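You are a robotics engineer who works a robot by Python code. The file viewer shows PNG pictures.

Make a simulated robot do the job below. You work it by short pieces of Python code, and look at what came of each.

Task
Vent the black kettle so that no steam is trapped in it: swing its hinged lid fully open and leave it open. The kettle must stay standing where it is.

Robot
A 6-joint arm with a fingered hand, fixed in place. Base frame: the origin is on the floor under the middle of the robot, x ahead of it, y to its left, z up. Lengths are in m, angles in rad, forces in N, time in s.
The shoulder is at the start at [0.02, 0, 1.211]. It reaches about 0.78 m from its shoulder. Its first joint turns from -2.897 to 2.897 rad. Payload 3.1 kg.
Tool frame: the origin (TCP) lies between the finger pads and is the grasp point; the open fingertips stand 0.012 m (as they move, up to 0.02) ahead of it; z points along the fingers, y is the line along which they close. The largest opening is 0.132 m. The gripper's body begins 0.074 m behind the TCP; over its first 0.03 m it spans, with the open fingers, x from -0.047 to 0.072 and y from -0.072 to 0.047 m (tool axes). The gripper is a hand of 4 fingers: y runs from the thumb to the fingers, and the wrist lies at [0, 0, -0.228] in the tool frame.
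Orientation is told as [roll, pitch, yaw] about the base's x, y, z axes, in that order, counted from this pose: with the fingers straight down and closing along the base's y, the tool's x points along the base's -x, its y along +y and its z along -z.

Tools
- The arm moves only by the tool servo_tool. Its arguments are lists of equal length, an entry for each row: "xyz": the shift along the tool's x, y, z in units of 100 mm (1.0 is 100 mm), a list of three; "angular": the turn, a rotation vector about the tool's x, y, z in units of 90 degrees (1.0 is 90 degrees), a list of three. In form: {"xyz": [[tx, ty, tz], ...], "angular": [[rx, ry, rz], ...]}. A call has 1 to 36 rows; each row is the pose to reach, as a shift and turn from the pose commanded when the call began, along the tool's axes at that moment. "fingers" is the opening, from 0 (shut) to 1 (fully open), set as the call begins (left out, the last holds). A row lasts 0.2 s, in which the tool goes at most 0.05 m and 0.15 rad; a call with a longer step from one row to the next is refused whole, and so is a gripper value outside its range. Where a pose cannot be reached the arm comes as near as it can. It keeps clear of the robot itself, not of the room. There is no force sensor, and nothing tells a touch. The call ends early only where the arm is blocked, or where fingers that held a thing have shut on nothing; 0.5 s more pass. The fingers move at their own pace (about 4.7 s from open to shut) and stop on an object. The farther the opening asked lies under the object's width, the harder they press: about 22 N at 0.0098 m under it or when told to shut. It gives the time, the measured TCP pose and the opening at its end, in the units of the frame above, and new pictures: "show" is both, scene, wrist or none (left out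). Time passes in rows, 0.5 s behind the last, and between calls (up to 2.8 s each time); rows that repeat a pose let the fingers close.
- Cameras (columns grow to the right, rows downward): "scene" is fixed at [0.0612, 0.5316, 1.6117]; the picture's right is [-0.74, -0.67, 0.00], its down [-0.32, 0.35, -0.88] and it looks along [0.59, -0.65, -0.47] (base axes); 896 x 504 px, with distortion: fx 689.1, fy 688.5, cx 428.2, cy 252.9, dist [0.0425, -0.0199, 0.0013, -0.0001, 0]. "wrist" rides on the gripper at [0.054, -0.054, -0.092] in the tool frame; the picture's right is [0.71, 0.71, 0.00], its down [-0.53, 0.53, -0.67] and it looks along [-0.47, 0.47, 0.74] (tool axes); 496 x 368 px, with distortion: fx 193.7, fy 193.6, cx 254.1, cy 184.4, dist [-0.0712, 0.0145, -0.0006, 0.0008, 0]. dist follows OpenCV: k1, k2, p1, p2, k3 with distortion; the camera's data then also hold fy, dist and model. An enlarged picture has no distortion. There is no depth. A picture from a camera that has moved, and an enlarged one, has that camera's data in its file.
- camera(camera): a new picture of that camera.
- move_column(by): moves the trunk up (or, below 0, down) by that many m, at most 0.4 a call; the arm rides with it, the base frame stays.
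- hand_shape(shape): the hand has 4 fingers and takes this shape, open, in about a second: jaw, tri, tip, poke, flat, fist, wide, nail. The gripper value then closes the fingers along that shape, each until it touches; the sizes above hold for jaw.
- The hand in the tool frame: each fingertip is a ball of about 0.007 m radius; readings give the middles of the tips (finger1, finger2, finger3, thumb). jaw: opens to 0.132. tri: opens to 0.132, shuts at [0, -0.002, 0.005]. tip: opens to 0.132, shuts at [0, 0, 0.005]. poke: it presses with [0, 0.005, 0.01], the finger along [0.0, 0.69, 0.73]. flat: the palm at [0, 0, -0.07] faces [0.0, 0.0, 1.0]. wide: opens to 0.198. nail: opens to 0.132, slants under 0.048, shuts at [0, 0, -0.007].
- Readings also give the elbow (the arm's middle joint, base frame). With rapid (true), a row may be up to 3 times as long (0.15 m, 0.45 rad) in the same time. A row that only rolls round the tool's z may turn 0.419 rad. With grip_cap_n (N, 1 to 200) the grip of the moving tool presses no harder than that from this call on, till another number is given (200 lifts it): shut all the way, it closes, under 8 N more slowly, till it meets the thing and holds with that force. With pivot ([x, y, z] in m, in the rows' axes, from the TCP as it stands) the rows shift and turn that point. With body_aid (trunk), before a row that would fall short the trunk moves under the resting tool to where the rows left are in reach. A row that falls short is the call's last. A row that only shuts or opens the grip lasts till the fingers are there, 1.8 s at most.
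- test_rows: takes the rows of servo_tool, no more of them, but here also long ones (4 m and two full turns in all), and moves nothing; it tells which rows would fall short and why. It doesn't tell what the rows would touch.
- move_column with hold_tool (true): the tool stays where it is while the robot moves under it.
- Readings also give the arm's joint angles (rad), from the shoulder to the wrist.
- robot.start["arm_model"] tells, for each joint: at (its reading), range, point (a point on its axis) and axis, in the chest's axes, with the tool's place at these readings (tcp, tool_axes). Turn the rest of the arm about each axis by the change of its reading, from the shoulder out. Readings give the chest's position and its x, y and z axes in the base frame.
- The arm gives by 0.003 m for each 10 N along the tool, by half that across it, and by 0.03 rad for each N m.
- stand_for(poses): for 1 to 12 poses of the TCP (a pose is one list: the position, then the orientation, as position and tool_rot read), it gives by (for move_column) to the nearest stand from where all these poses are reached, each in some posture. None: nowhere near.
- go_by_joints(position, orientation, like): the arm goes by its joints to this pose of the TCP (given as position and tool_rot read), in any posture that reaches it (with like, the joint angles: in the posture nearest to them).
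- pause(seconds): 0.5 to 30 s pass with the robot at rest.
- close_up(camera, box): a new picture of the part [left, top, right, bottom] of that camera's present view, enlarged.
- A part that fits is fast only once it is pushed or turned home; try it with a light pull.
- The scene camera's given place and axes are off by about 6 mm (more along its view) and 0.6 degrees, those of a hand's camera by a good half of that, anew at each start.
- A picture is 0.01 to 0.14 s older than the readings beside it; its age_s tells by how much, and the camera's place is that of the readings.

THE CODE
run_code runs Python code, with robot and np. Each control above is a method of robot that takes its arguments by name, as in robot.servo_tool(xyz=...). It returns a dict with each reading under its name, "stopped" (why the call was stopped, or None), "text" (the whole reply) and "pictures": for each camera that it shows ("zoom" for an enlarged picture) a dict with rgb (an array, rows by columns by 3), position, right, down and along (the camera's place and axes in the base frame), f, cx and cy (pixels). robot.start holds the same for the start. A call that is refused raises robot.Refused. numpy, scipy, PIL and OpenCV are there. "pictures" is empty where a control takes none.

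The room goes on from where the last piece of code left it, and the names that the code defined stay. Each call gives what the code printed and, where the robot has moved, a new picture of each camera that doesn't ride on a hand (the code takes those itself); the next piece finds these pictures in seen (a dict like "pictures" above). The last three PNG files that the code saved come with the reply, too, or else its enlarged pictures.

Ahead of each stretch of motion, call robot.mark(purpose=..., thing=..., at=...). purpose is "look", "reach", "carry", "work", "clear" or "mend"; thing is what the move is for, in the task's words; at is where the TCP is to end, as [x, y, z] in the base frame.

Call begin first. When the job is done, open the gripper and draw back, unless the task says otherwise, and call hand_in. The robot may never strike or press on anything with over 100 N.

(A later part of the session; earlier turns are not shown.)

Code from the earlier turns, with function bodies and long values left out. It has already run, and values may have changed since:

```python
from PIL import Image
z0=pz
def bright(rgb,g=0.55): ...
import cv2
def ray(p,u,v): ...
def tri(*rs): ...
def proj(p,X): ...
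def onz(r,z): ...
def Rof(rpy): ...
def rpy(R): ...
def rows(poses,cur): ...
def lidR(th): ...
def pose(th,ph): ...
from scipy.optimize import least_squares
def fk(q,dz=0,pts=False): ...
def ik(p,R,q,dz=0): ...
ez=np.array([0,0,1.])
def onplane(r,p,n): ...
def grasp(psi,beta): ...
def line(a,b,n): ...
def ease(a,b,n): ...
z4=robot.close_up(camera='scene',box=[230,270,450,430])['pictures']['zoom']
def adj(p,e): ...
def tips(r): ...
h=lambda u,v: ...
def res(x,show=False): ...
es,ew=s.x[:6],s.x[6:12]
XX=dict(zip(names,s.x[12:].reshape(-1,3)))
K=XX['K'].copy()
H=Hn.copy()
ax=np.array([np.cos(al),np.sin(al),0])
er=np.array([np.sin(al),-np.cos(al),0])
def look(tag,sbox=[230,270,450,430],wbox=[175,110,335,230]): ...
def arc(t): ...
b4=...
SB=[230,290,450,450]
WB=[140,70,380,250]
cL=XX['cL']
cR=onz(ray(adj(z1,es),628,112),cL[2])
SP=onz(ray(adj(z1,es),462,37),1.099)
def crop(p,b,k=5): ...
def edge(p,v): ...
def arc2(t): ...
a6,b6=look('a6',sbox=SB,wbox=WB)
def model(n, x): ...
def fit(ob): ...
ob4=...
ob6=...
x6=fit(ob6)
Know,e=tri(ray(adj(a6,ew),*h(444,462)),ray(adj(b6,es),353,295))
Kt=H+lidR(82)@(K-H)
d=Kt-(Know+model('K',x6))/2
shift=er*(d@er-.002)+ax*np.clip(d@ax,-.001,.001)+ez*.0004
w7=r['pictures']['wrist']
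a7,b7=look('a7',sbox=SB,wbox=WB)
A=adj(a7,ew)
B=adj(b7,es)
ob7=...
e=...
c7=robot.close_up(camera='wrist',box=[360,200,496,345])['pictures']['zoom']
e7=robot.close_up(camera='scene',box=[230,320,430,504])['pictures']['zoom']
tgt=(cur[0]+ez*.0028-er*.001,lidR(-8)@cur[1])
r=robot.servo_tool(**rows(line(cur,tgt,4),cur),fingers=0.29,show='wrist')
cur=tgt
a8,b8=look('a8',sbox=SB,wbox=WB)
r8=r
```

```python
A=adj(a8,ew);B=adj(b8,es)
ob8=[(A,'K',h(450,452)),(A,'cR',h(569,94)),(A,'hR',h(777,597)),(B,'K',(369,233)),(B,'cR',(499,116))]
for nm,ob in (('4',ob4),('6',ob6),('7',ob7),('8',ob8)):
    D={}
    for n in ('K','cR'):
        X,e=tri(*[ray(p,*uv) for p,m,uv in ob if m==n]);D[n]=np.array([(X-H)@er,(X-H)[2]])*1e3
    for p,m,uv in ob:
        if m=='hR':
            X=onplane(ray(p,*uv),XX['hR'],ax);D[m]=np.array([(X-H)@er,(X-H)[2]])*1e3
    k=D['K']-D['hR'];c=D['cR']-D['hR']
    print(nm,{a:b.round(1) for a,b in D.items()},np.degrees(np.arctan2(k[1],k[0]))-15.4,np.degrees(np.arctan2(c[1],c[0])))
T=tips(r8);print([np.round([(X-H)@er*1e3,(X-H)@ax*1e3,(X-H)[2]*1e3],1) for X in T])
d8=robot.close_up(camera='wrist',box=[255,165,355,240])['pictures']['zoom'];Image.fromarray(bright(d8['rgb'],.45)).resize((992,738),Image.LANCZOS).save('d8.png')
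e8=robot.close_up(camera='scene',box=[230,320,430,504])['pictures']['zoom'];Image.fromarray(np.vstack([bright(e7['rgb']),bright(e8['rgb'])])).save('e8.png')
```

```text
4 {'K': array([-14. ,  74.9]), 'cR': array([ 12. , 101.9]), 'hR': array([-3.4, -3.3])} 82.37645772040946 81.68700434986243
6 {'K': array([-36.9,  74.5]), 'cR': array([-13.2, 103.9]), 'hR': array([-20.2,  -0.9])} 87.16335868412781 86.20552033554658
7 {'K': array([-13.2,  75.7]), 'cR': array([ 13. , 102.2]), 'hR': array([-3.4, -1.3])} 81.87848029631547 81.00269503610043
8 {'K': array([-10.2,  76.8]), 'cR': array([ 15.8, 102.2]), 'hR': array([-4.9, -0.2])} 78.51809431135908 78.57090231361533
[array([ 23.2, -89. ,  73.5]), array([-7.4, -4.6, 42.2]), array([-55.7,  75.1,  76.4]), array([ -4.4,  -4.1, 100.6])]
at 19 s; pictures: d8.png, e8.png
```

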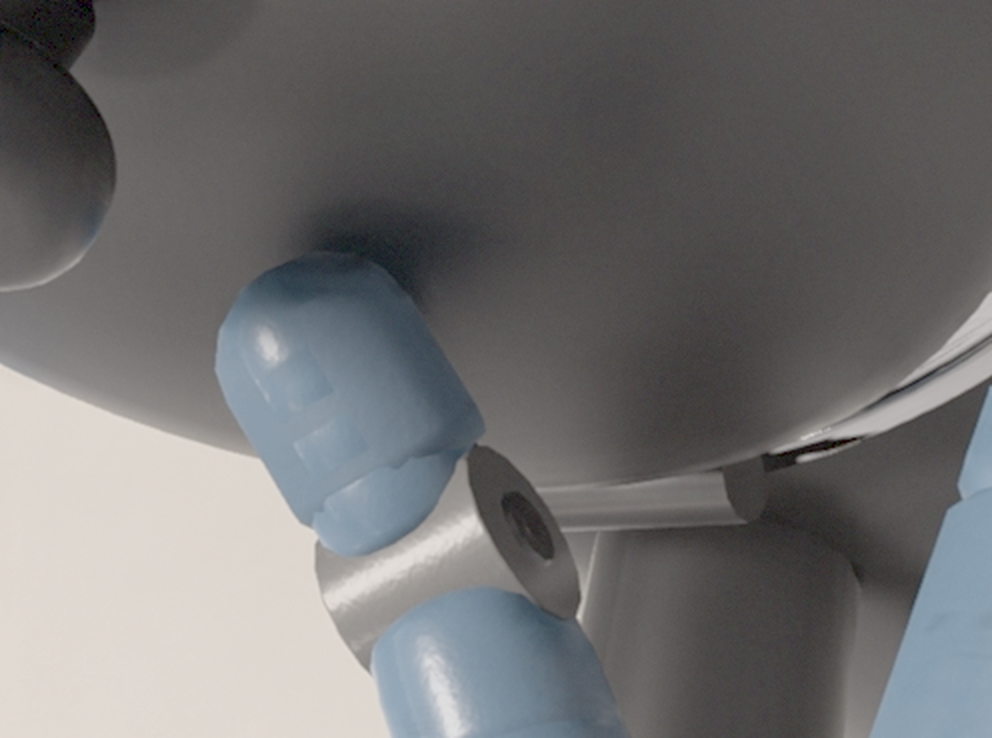

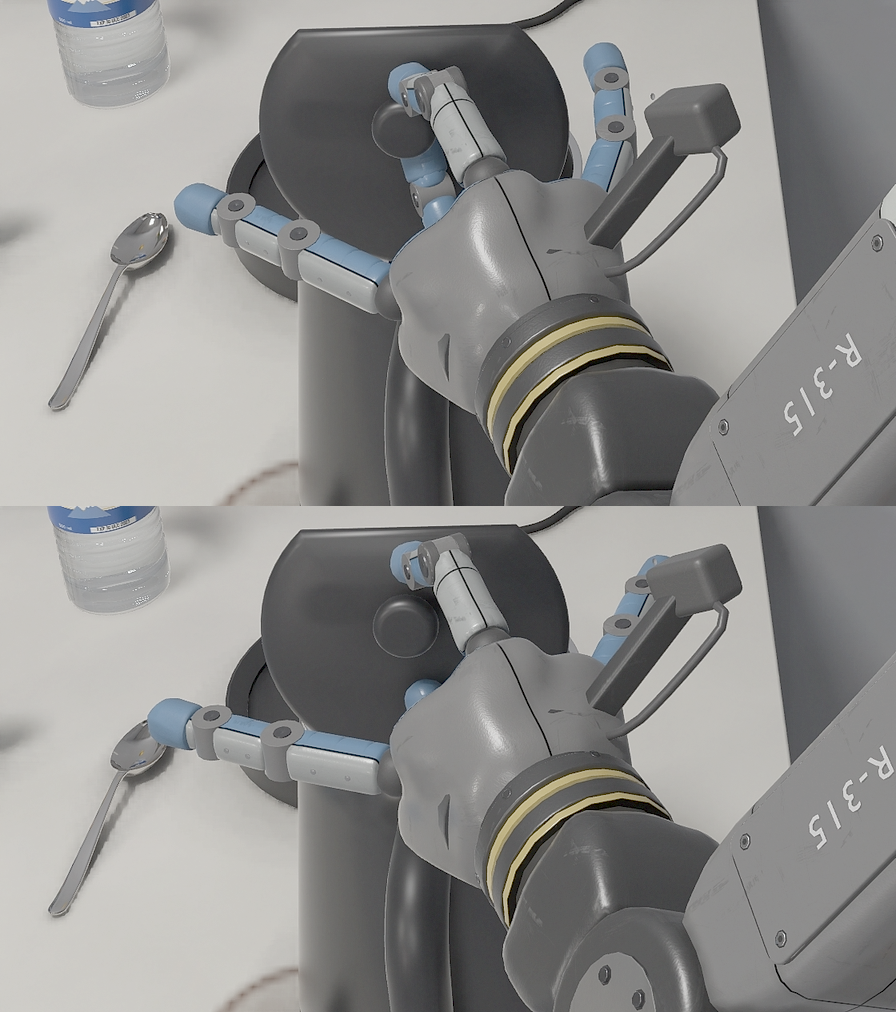

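```python
print([(p['f'],p['cx'],p['cy']) for p in (z4,b4,b6,b7,b8)])
def cropn(p,b,k=5):
    M=np.float32([[k,0,-k*(b[0]+p['cx']-b8['cx'])],[0,k,-k*(b[1]+p['cy']-b8['cy'])]])
    return cv2.warpAffine(bright(p['rgb'],.5),M,((b[2]-b[0])*k,(b[3]-b[1])*k),flags=cv2.INTER_CUBIC)
Image.fromarray(np.vstack([np.hstack([cropn(p,b) for p in (z4,b4,b7,b8)]) for b in ([535,225,590,305],[230,300,285,390])])).save('cmp.png')
Image.fromarray(np.hstack([cropn(p,[330,420,400,505],5) for p in (b4,b7,b8)])).save('cmp2.png')
```

```text
[(2183.5, 726.3, -54.0), (2184.6, 726.4, -117.1), (2184.6, 726.4, -117.1), (2184.6, 726.4, -117.1), (2184.6, 726.4, -117.1)]
at 19 s; pictures: cmp.png, cmp2.png
```

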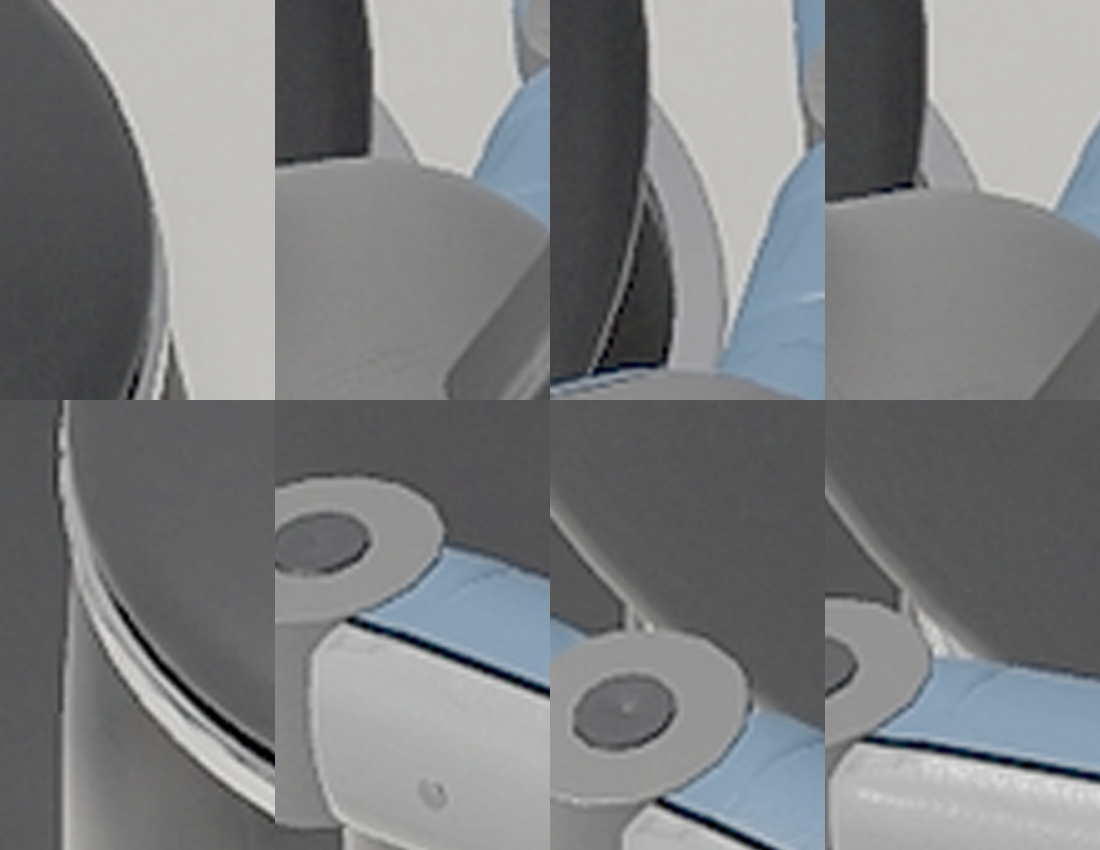

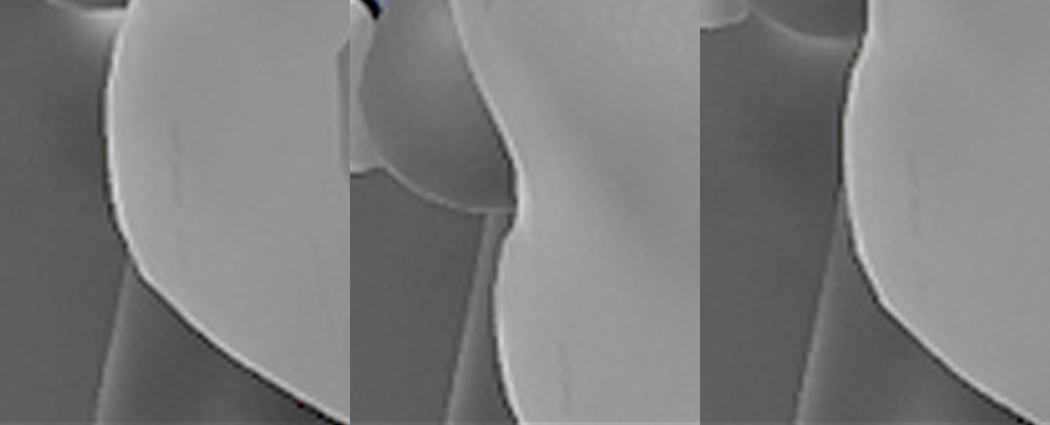

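```python
def cr(p,b,k=4): return cv2.resize(bright(p['rgb'],.5)[b[1]:b[3],b[0]:b[2]],None,fx=k,fy=k,interpolation=cv2.INTER_CUBIC)
Image.fromarray(np.hstack([cr(p,[360,260,470,500]) for p in (z0,e8)])).save('cmp.png')
for p in (z0,e8):
    g=cv2.GaussianBlur(p['rgb'].astype(float).mean(2),(0,0),1.5)[366:440,398:420];print(np.round(g.max(1)[::3]))
B6=adj(b6,es)
for s_ in (-1,-2,-3,-4,-5):
    out=[]
    o6=[('cL',(228,174)),('cR',(484,167)),('K',(353,295)),('hL',(340,437))]
    f=lambda y:np.concatenate([proj(B6,model(n,[s_,y[0],-1.3,y[1],y[2],0]))[0]-uv for n,uv in o6])
    y=least_squares(f,[0,82,5.]).x;out.append(y[1:].round(1))
    for o in ([('cL',(244,130)),('cR',(497,124)),('K',(366,246))],[('cL',(247,122)),('cR',(499,116)),('K',(369,233))]):
        f=lambda y:np.concatenate([proj(B6,model(n,[s_,y[0],-1.3,y[1],0,0]))[0]-uv for n,uv in o])
        out.append(least_squares(f,[0,82.]).x[1].round(1))
    print(s_,out)
```

```text
[ 72.  82.  91.  99. 104. 105. 103.  97.  90.  81.  72.  64.  57.  52.
  49.  49.  51.  51.  52.  50.  48.  47.  45.  43.  40.]
[58. 65. 73. 80. 84. 85. 84. 80. 74. 68. 62. 55. 51. 48. 46. 46. 49. 52.
 54. 55. 54. 52. 50. 49. 47.]
-1 [array([82.9,  5.5]), np.float64(85.3), np.float64(81.9)]
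-2 [array([83.1,  5.3]), np.float64(84.7), np.float64(81.2)]
-3 [array([83.4,  5. ]), np.float64(84.1), np.float64(80.6)]
-4 [array([83.7,  4.7]), np.float64(83.4), np.float64(79.9)]
-5 [array([84. ,  4.4]), np.float64(82.8), np.float64(79.2)]
at 19 s; pictures: cmp.png
```

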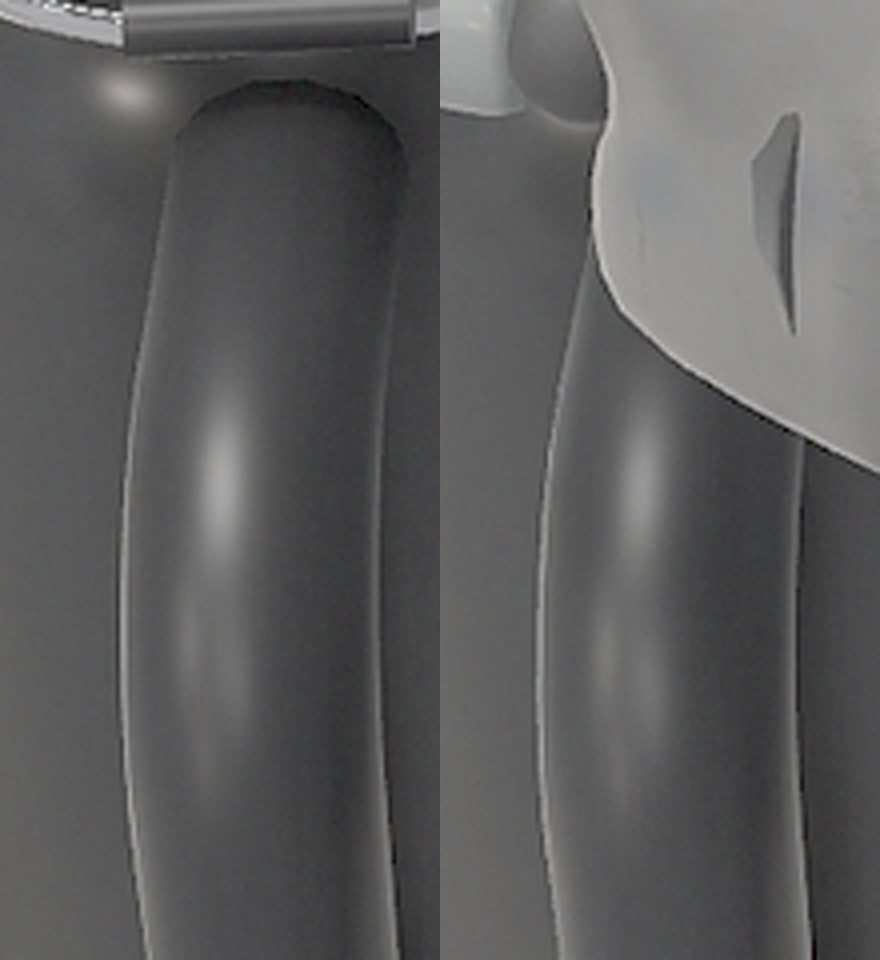

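```python
A=adj(a8,ew);B=adj(b8,es)
K8,_=tri(ray(A,*h(450,452)),ray(B,369,233))
u_=lidR(80)@er;n_=lidR(80)@ez
loc=lambda X:np.round([(X-K8)@u_*1e3,(X-K8)@n_*1e3,(X-K8)@ax*1e3],1)
Tv,e=tri(ray(A,*h(348,331)),ray(B,373,158));print('thumb seen',loc(Tv),e,'read',loc(T[3]))
Fv,e=tri(ray(A,*h(602,538)),ray(B,389,315));print('f2 seen',loc(Fv),e,'read',loc(T[1]))
print(proj(A,T[[1,3]])*2+.5,proj(B,T[[1,3]]))
print('knob distance from width',.0245*A['f']/(141/2),np.linalg.norm(K8-A['position']))
```

```text
thumb seen [25.5 -1.6 -2.9] [0.0003, 0.0003] read [24.4 -1.6 -4.2]
f2 seen [-33.5  -6.2  -3.7] [0.0006, 0.0006] read [-33.6  -8.8  -4.7]
[[608.2734 523.6601]
 [357.4296 331.1039]] [[393.7043 312.8651]
 [377.1758 161.9487]]
knob distance from width 0.13188297872340426 0.12336538042991002
at 19 s; pictures: none, as the robot has not moved
```

```python
tt=np.array(r8['fingertips'][3]);Th0=cur[0]+cur[1]@tt;Rb=cur[1]
def thumbpose(u,n,l,rot):
    R=lidR(rot)@Rb;return Th0+(u_*(u-25)+n_*(n+1.6)+ax*(l+3.5))/1e3-R@tt,R
ps=[thumbpose(*v) for v in [(23.5,-3.4,-2.5,-4),(21,-5,-1.5,-8),(18,-5.4,-1,-10),(16,-4.6,-1,-10),(15.7,-2.6,-1,-10),(15.7,-.8,-1,-10),(15.7,0,-1,-10)]]
robot.mark(purpose='mend',thing="black kettle's hinged lid",at=ps[-1][0].tolist())
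r=robot.servo_tool(**rows(ps,cur),show='wrist');cur=ps[-1];print(r['text'],cur[0],rpy(cur[1]))
a9,b9=look('a9',sbox=SB,wbox=WB);r9=r
print([loc(X) for X in tips(r)])
print(proj(adj(a9,ew),np.array([XX['hL'],XX['hR'],SP,XX['cloth'],XX['cap']]))*2+.5)
```

```text
time_s: 20.8
position: [0.5293, 0.1908, 1.1694]
tool_rot: [-1.346, -0.099, 1.208]
finger_gap: 0.0383
shape: tip
fingertips: [[0.0937, 0.0006, -0.0071], [0.0003, 0.0254, 0.0053], [-0.096, 0.0, -0.01], [0.0004, -0.0263, 0.0047]]
joint angles: [-0.723, 0.674, 0.0, 1.768, -1.822, 1.079, -0.592]
elbow: [0.17, 0.1308, 1.4039]
joints allow a turn about the tool's z of: [3.491, -2.269]
trunk travel left (down, up): [-0.335, 0.05]
chest position: [0.0019, 0.0019, 1.211]
chest axes: [[1.0, 0.0, -0.0011], [0.0, 1.0, -0.0014], [0.0011, 0.0014, 1.0]] [0.5282 0.1909 1.1665] [-1.3462 -0.0974  1.2065]
[array([-11.6, -26.9, -88.2]), array([-34.8,   3.2,   1.5]), array([-6. , 56. , 82.3]), array([16.8,  0.1,  1.4])]
[[657.3598 495.8336]
 [769.1356 474.1779]
 [718.0145  33.7858]
 [444.1888 456.7684]
 [374.5293 -47.0444]]
at 21 s; pictures: scene, a9_w.png, a9_s.png
```

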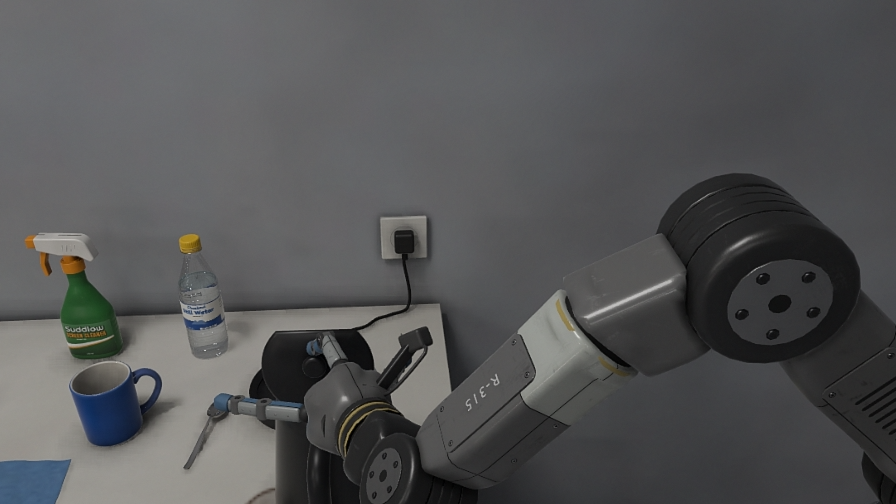

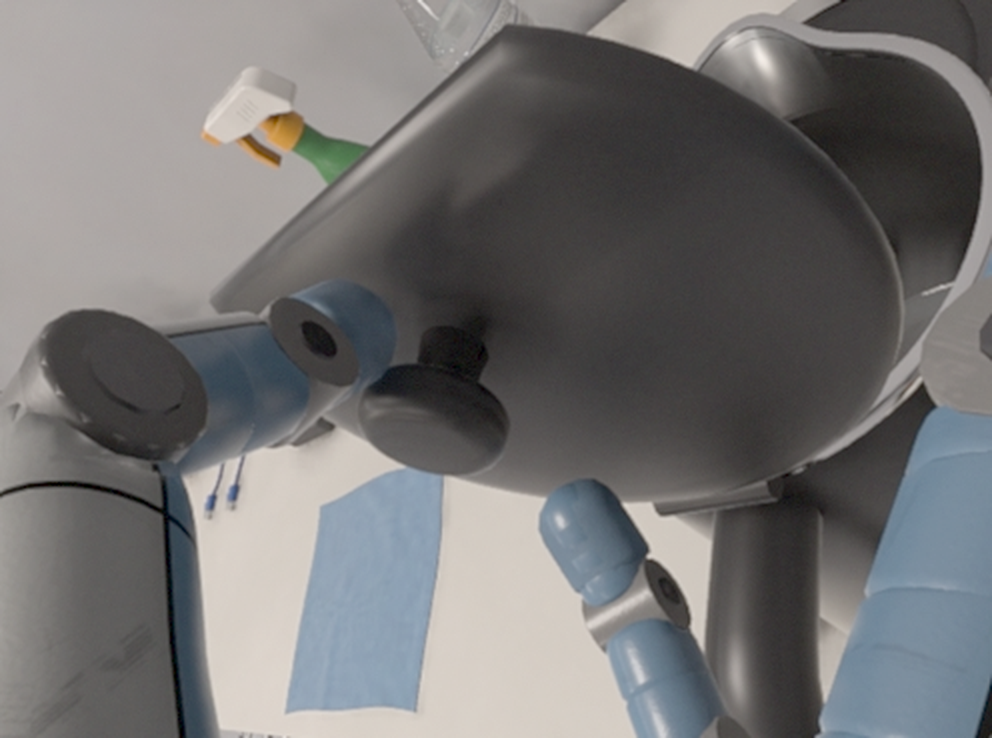

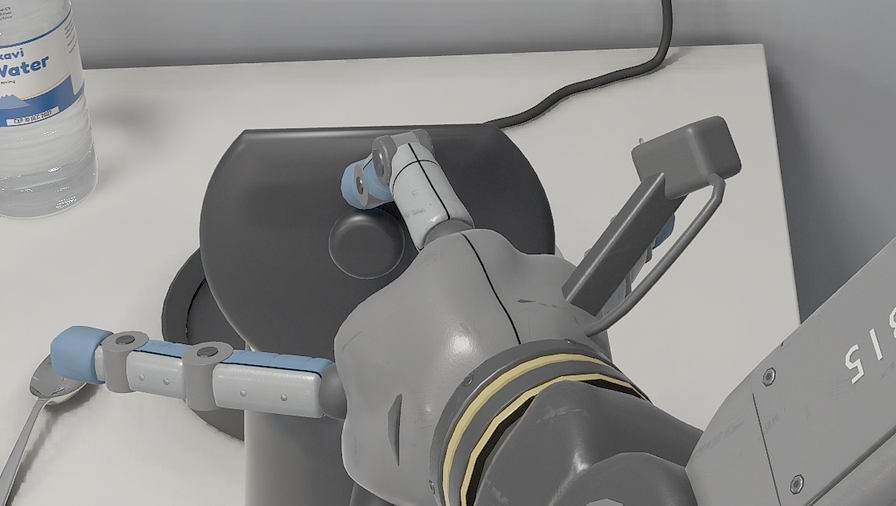

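```python
up=lidR(84)@er;bk=-cur[1][:,2]
ps=[(cur[0]+up*a+bk*b+ez*c,cur[1]) for a,b,c in [(.003,0,0),(.007,.0005,0),(.009,.003,0),(.009,.011,0),(.009,.025,.001),(.009,.045,.006),(.009,.068,.014),(.009,.091,.023),(.009,.11,.031),(.009,.124,.037),(.009,.13,.04)]]
t=robot.test_rows(**rows(ps,cur))['text'];print(t)
if t.startswith('every'):
    robot.mark(purpose='clear',thing="black kettle's hinged lid",at=ps[-1][0].tolist())
    r=robot.servo_tool(**rows(ps,cur),fingers=1.0,show='wrist');cur=ps[-1];print(r['text'])
    a10,b10=look('a10',sbox=SB,wbox=[150,0,440,215])
    e10=robot.close_up(camera='scene',box=[230,320,430,504])['pictures']['zoom'];Image.fromarray(np.vstack([bright(z0['rgb']),bright(e10['rgb'])])).save('e10.png')
```

```text
every row is in reach
fingertips at the last pose, as now bent (base frame): [[0.37, 0.147, 1.238], [0.41, 0.234, 1.22], [0.434, 0.324, 1.257], [0.419, 0.226, 1.269]]
time_s: 23.5
position: [0.4094, 0.2331, 1.2432]
tool_rot: [-1.346, -0.099, 1.208]
finger_gap: 0.1318
shape: tip
fingertips: [[0.0937, 0.0006, -0.0071], [-0.0008, 0.0726, 0.0051], [-0.096, 0.0, -0.01], [-0.0005, -0.0722, 0.0051]]
joint angles: [-1.04, 0.382, 0.0, 1.934, -1.531, 1.283, -0.75]
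elbow: [0.0879, 0.1173, 1.4549]
joints allow a turn about the tool's z of: [3.665, -2.269]
trunk travel left (down, up): [-0.335, 0.05]
chest position: [0.0014, 0.002, 1.211]
chest axes: [[1.0, 0.0, -0.0007], [0.0, 1.0, -0.0015], [0.0007, 0.0015, 1.0]]
at 23 s; pictures: scene, a10_w.png, a10_s.png, e10.png
```

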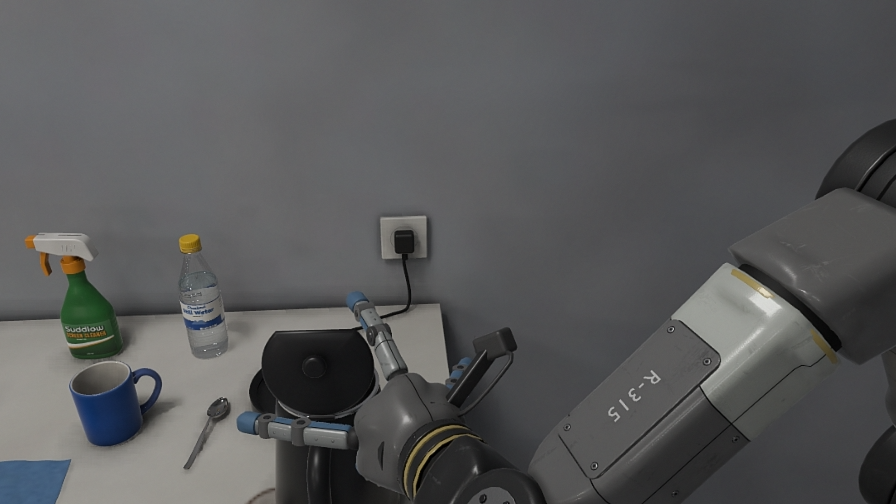

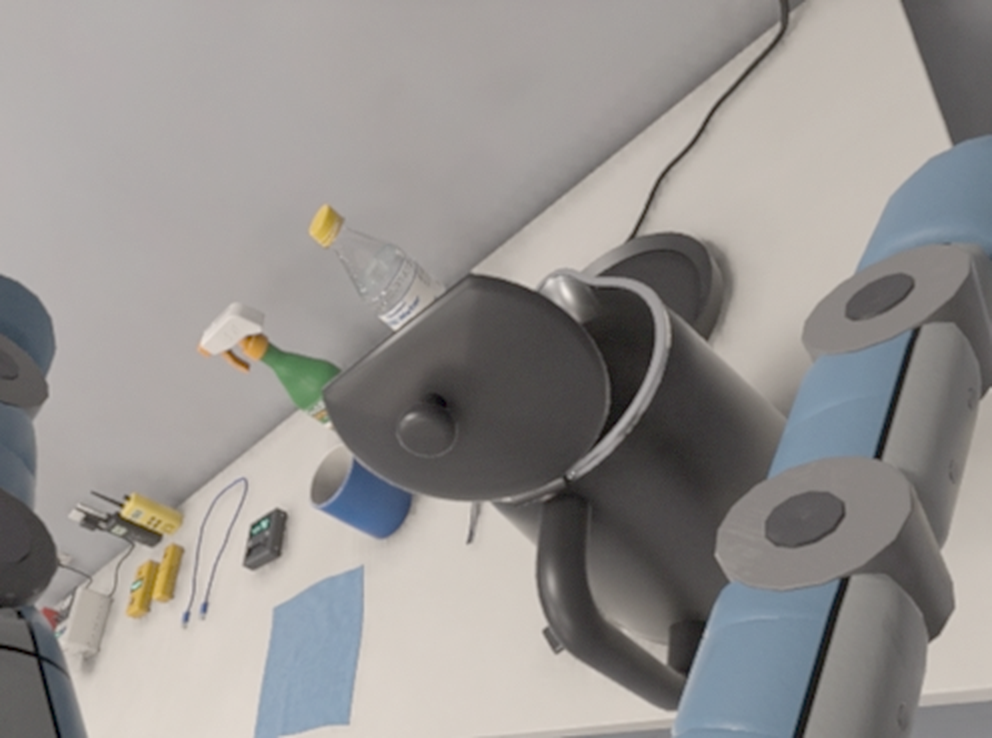

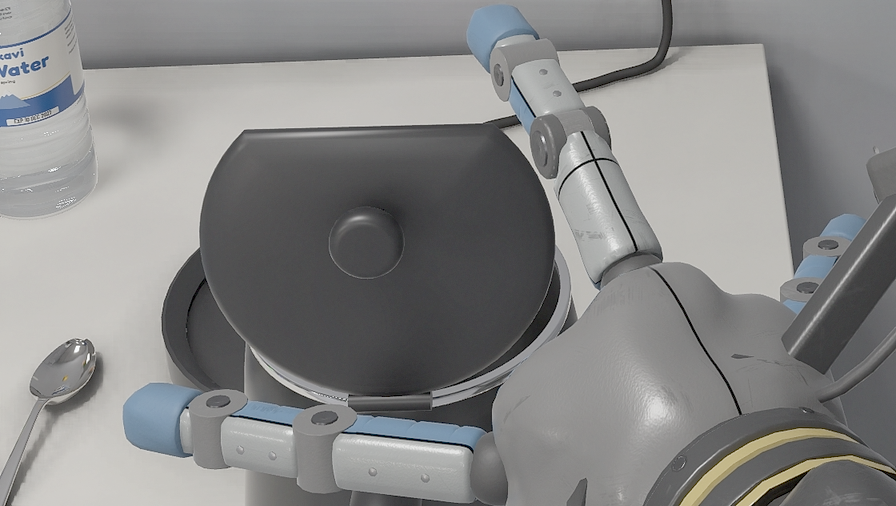

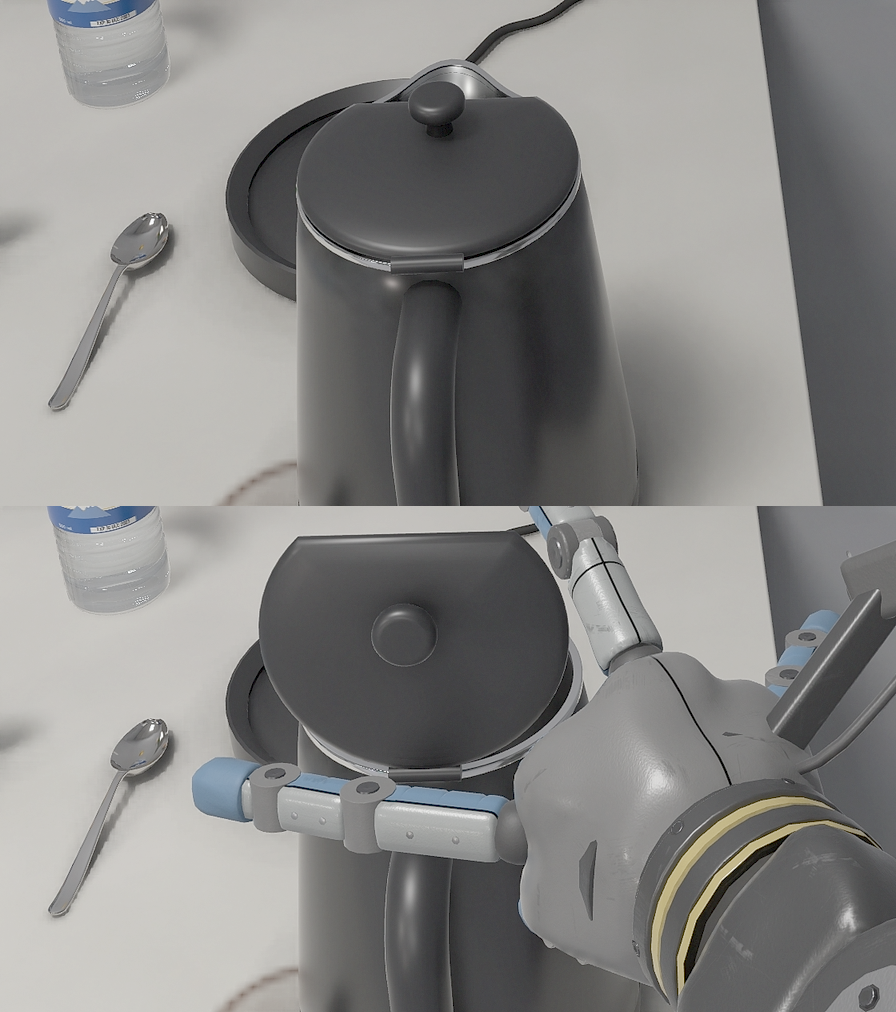

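```python
robot.pause(seconds=3)
b11=robot.close_up(camera='scene',box=SB)['pictures']['zoom']
def top(p):
    g=p['rgb'][112:140,270:330].astype(float).mean((1,2));m=(g[:4].mean()+g.min())/2;i=np.argmax(g<m);return round(112+i-1+(g[i-1]-m)/(g[i-1]-g[i]),2)
print('lid top edge row (3 px per degree):',[top(p) for p in (b4,b7,b8,b9,b10,b11)])
B=adj(b11,es);o=[('cL',(244,129)),('cR',(497,123)),('K',(367,243)),('hL',(348,401)),('hR',(431,400))]
f=lambda y:np.concatenate([proj(B,model(n,[y[0],y[1],y[2],y[3],0,0]))[0]-uv for n,uv in o])
print('shift mm, mm, yaw, lid',least_squares(f,[0,0,0,82.]).x.round(1))
```

```text
lid top edge row (3 px per degree): [np.float64(128.46), np.float64(126.18), np.float64(120.01), np.float64(127.62), np.float64(127.61), np.float64(127.61)]
shift mm, mm, yaw, lid [-2.2 -3.  -2.5 83.8]
at 26 s; pictures: scene, 069_zoom.png
```

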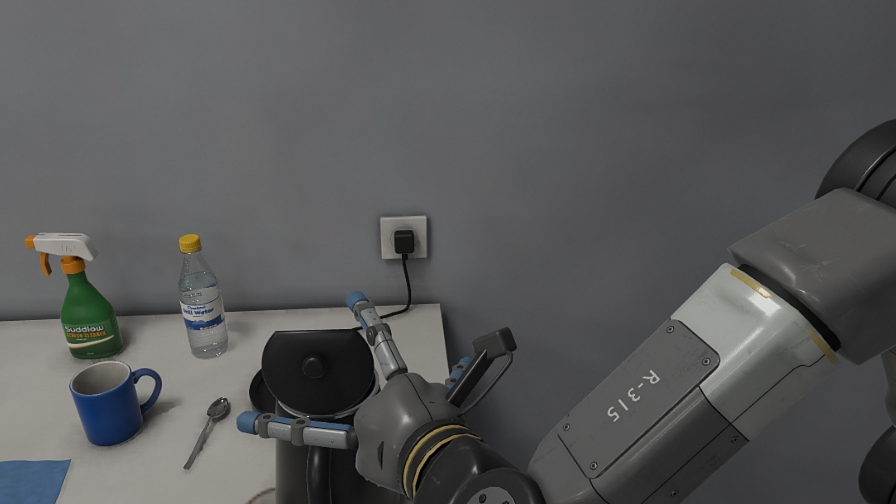

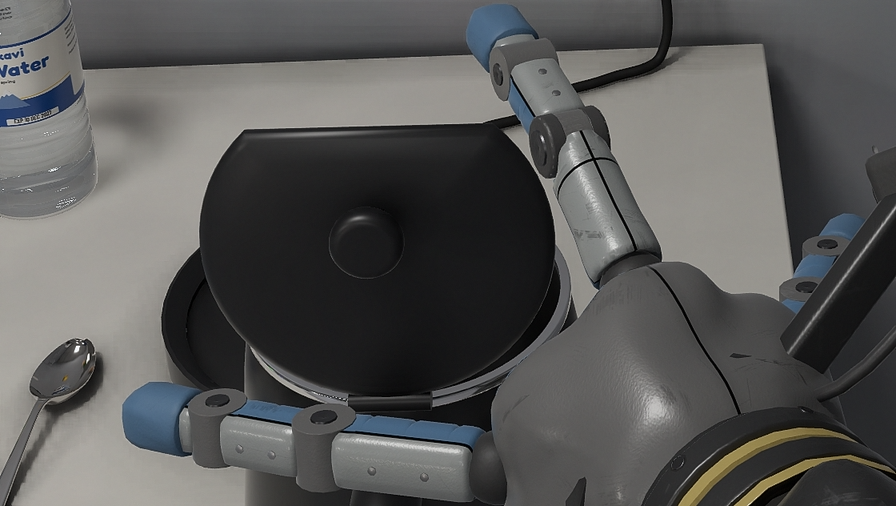

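Request:
hand_in()

```text
Handed in.
```

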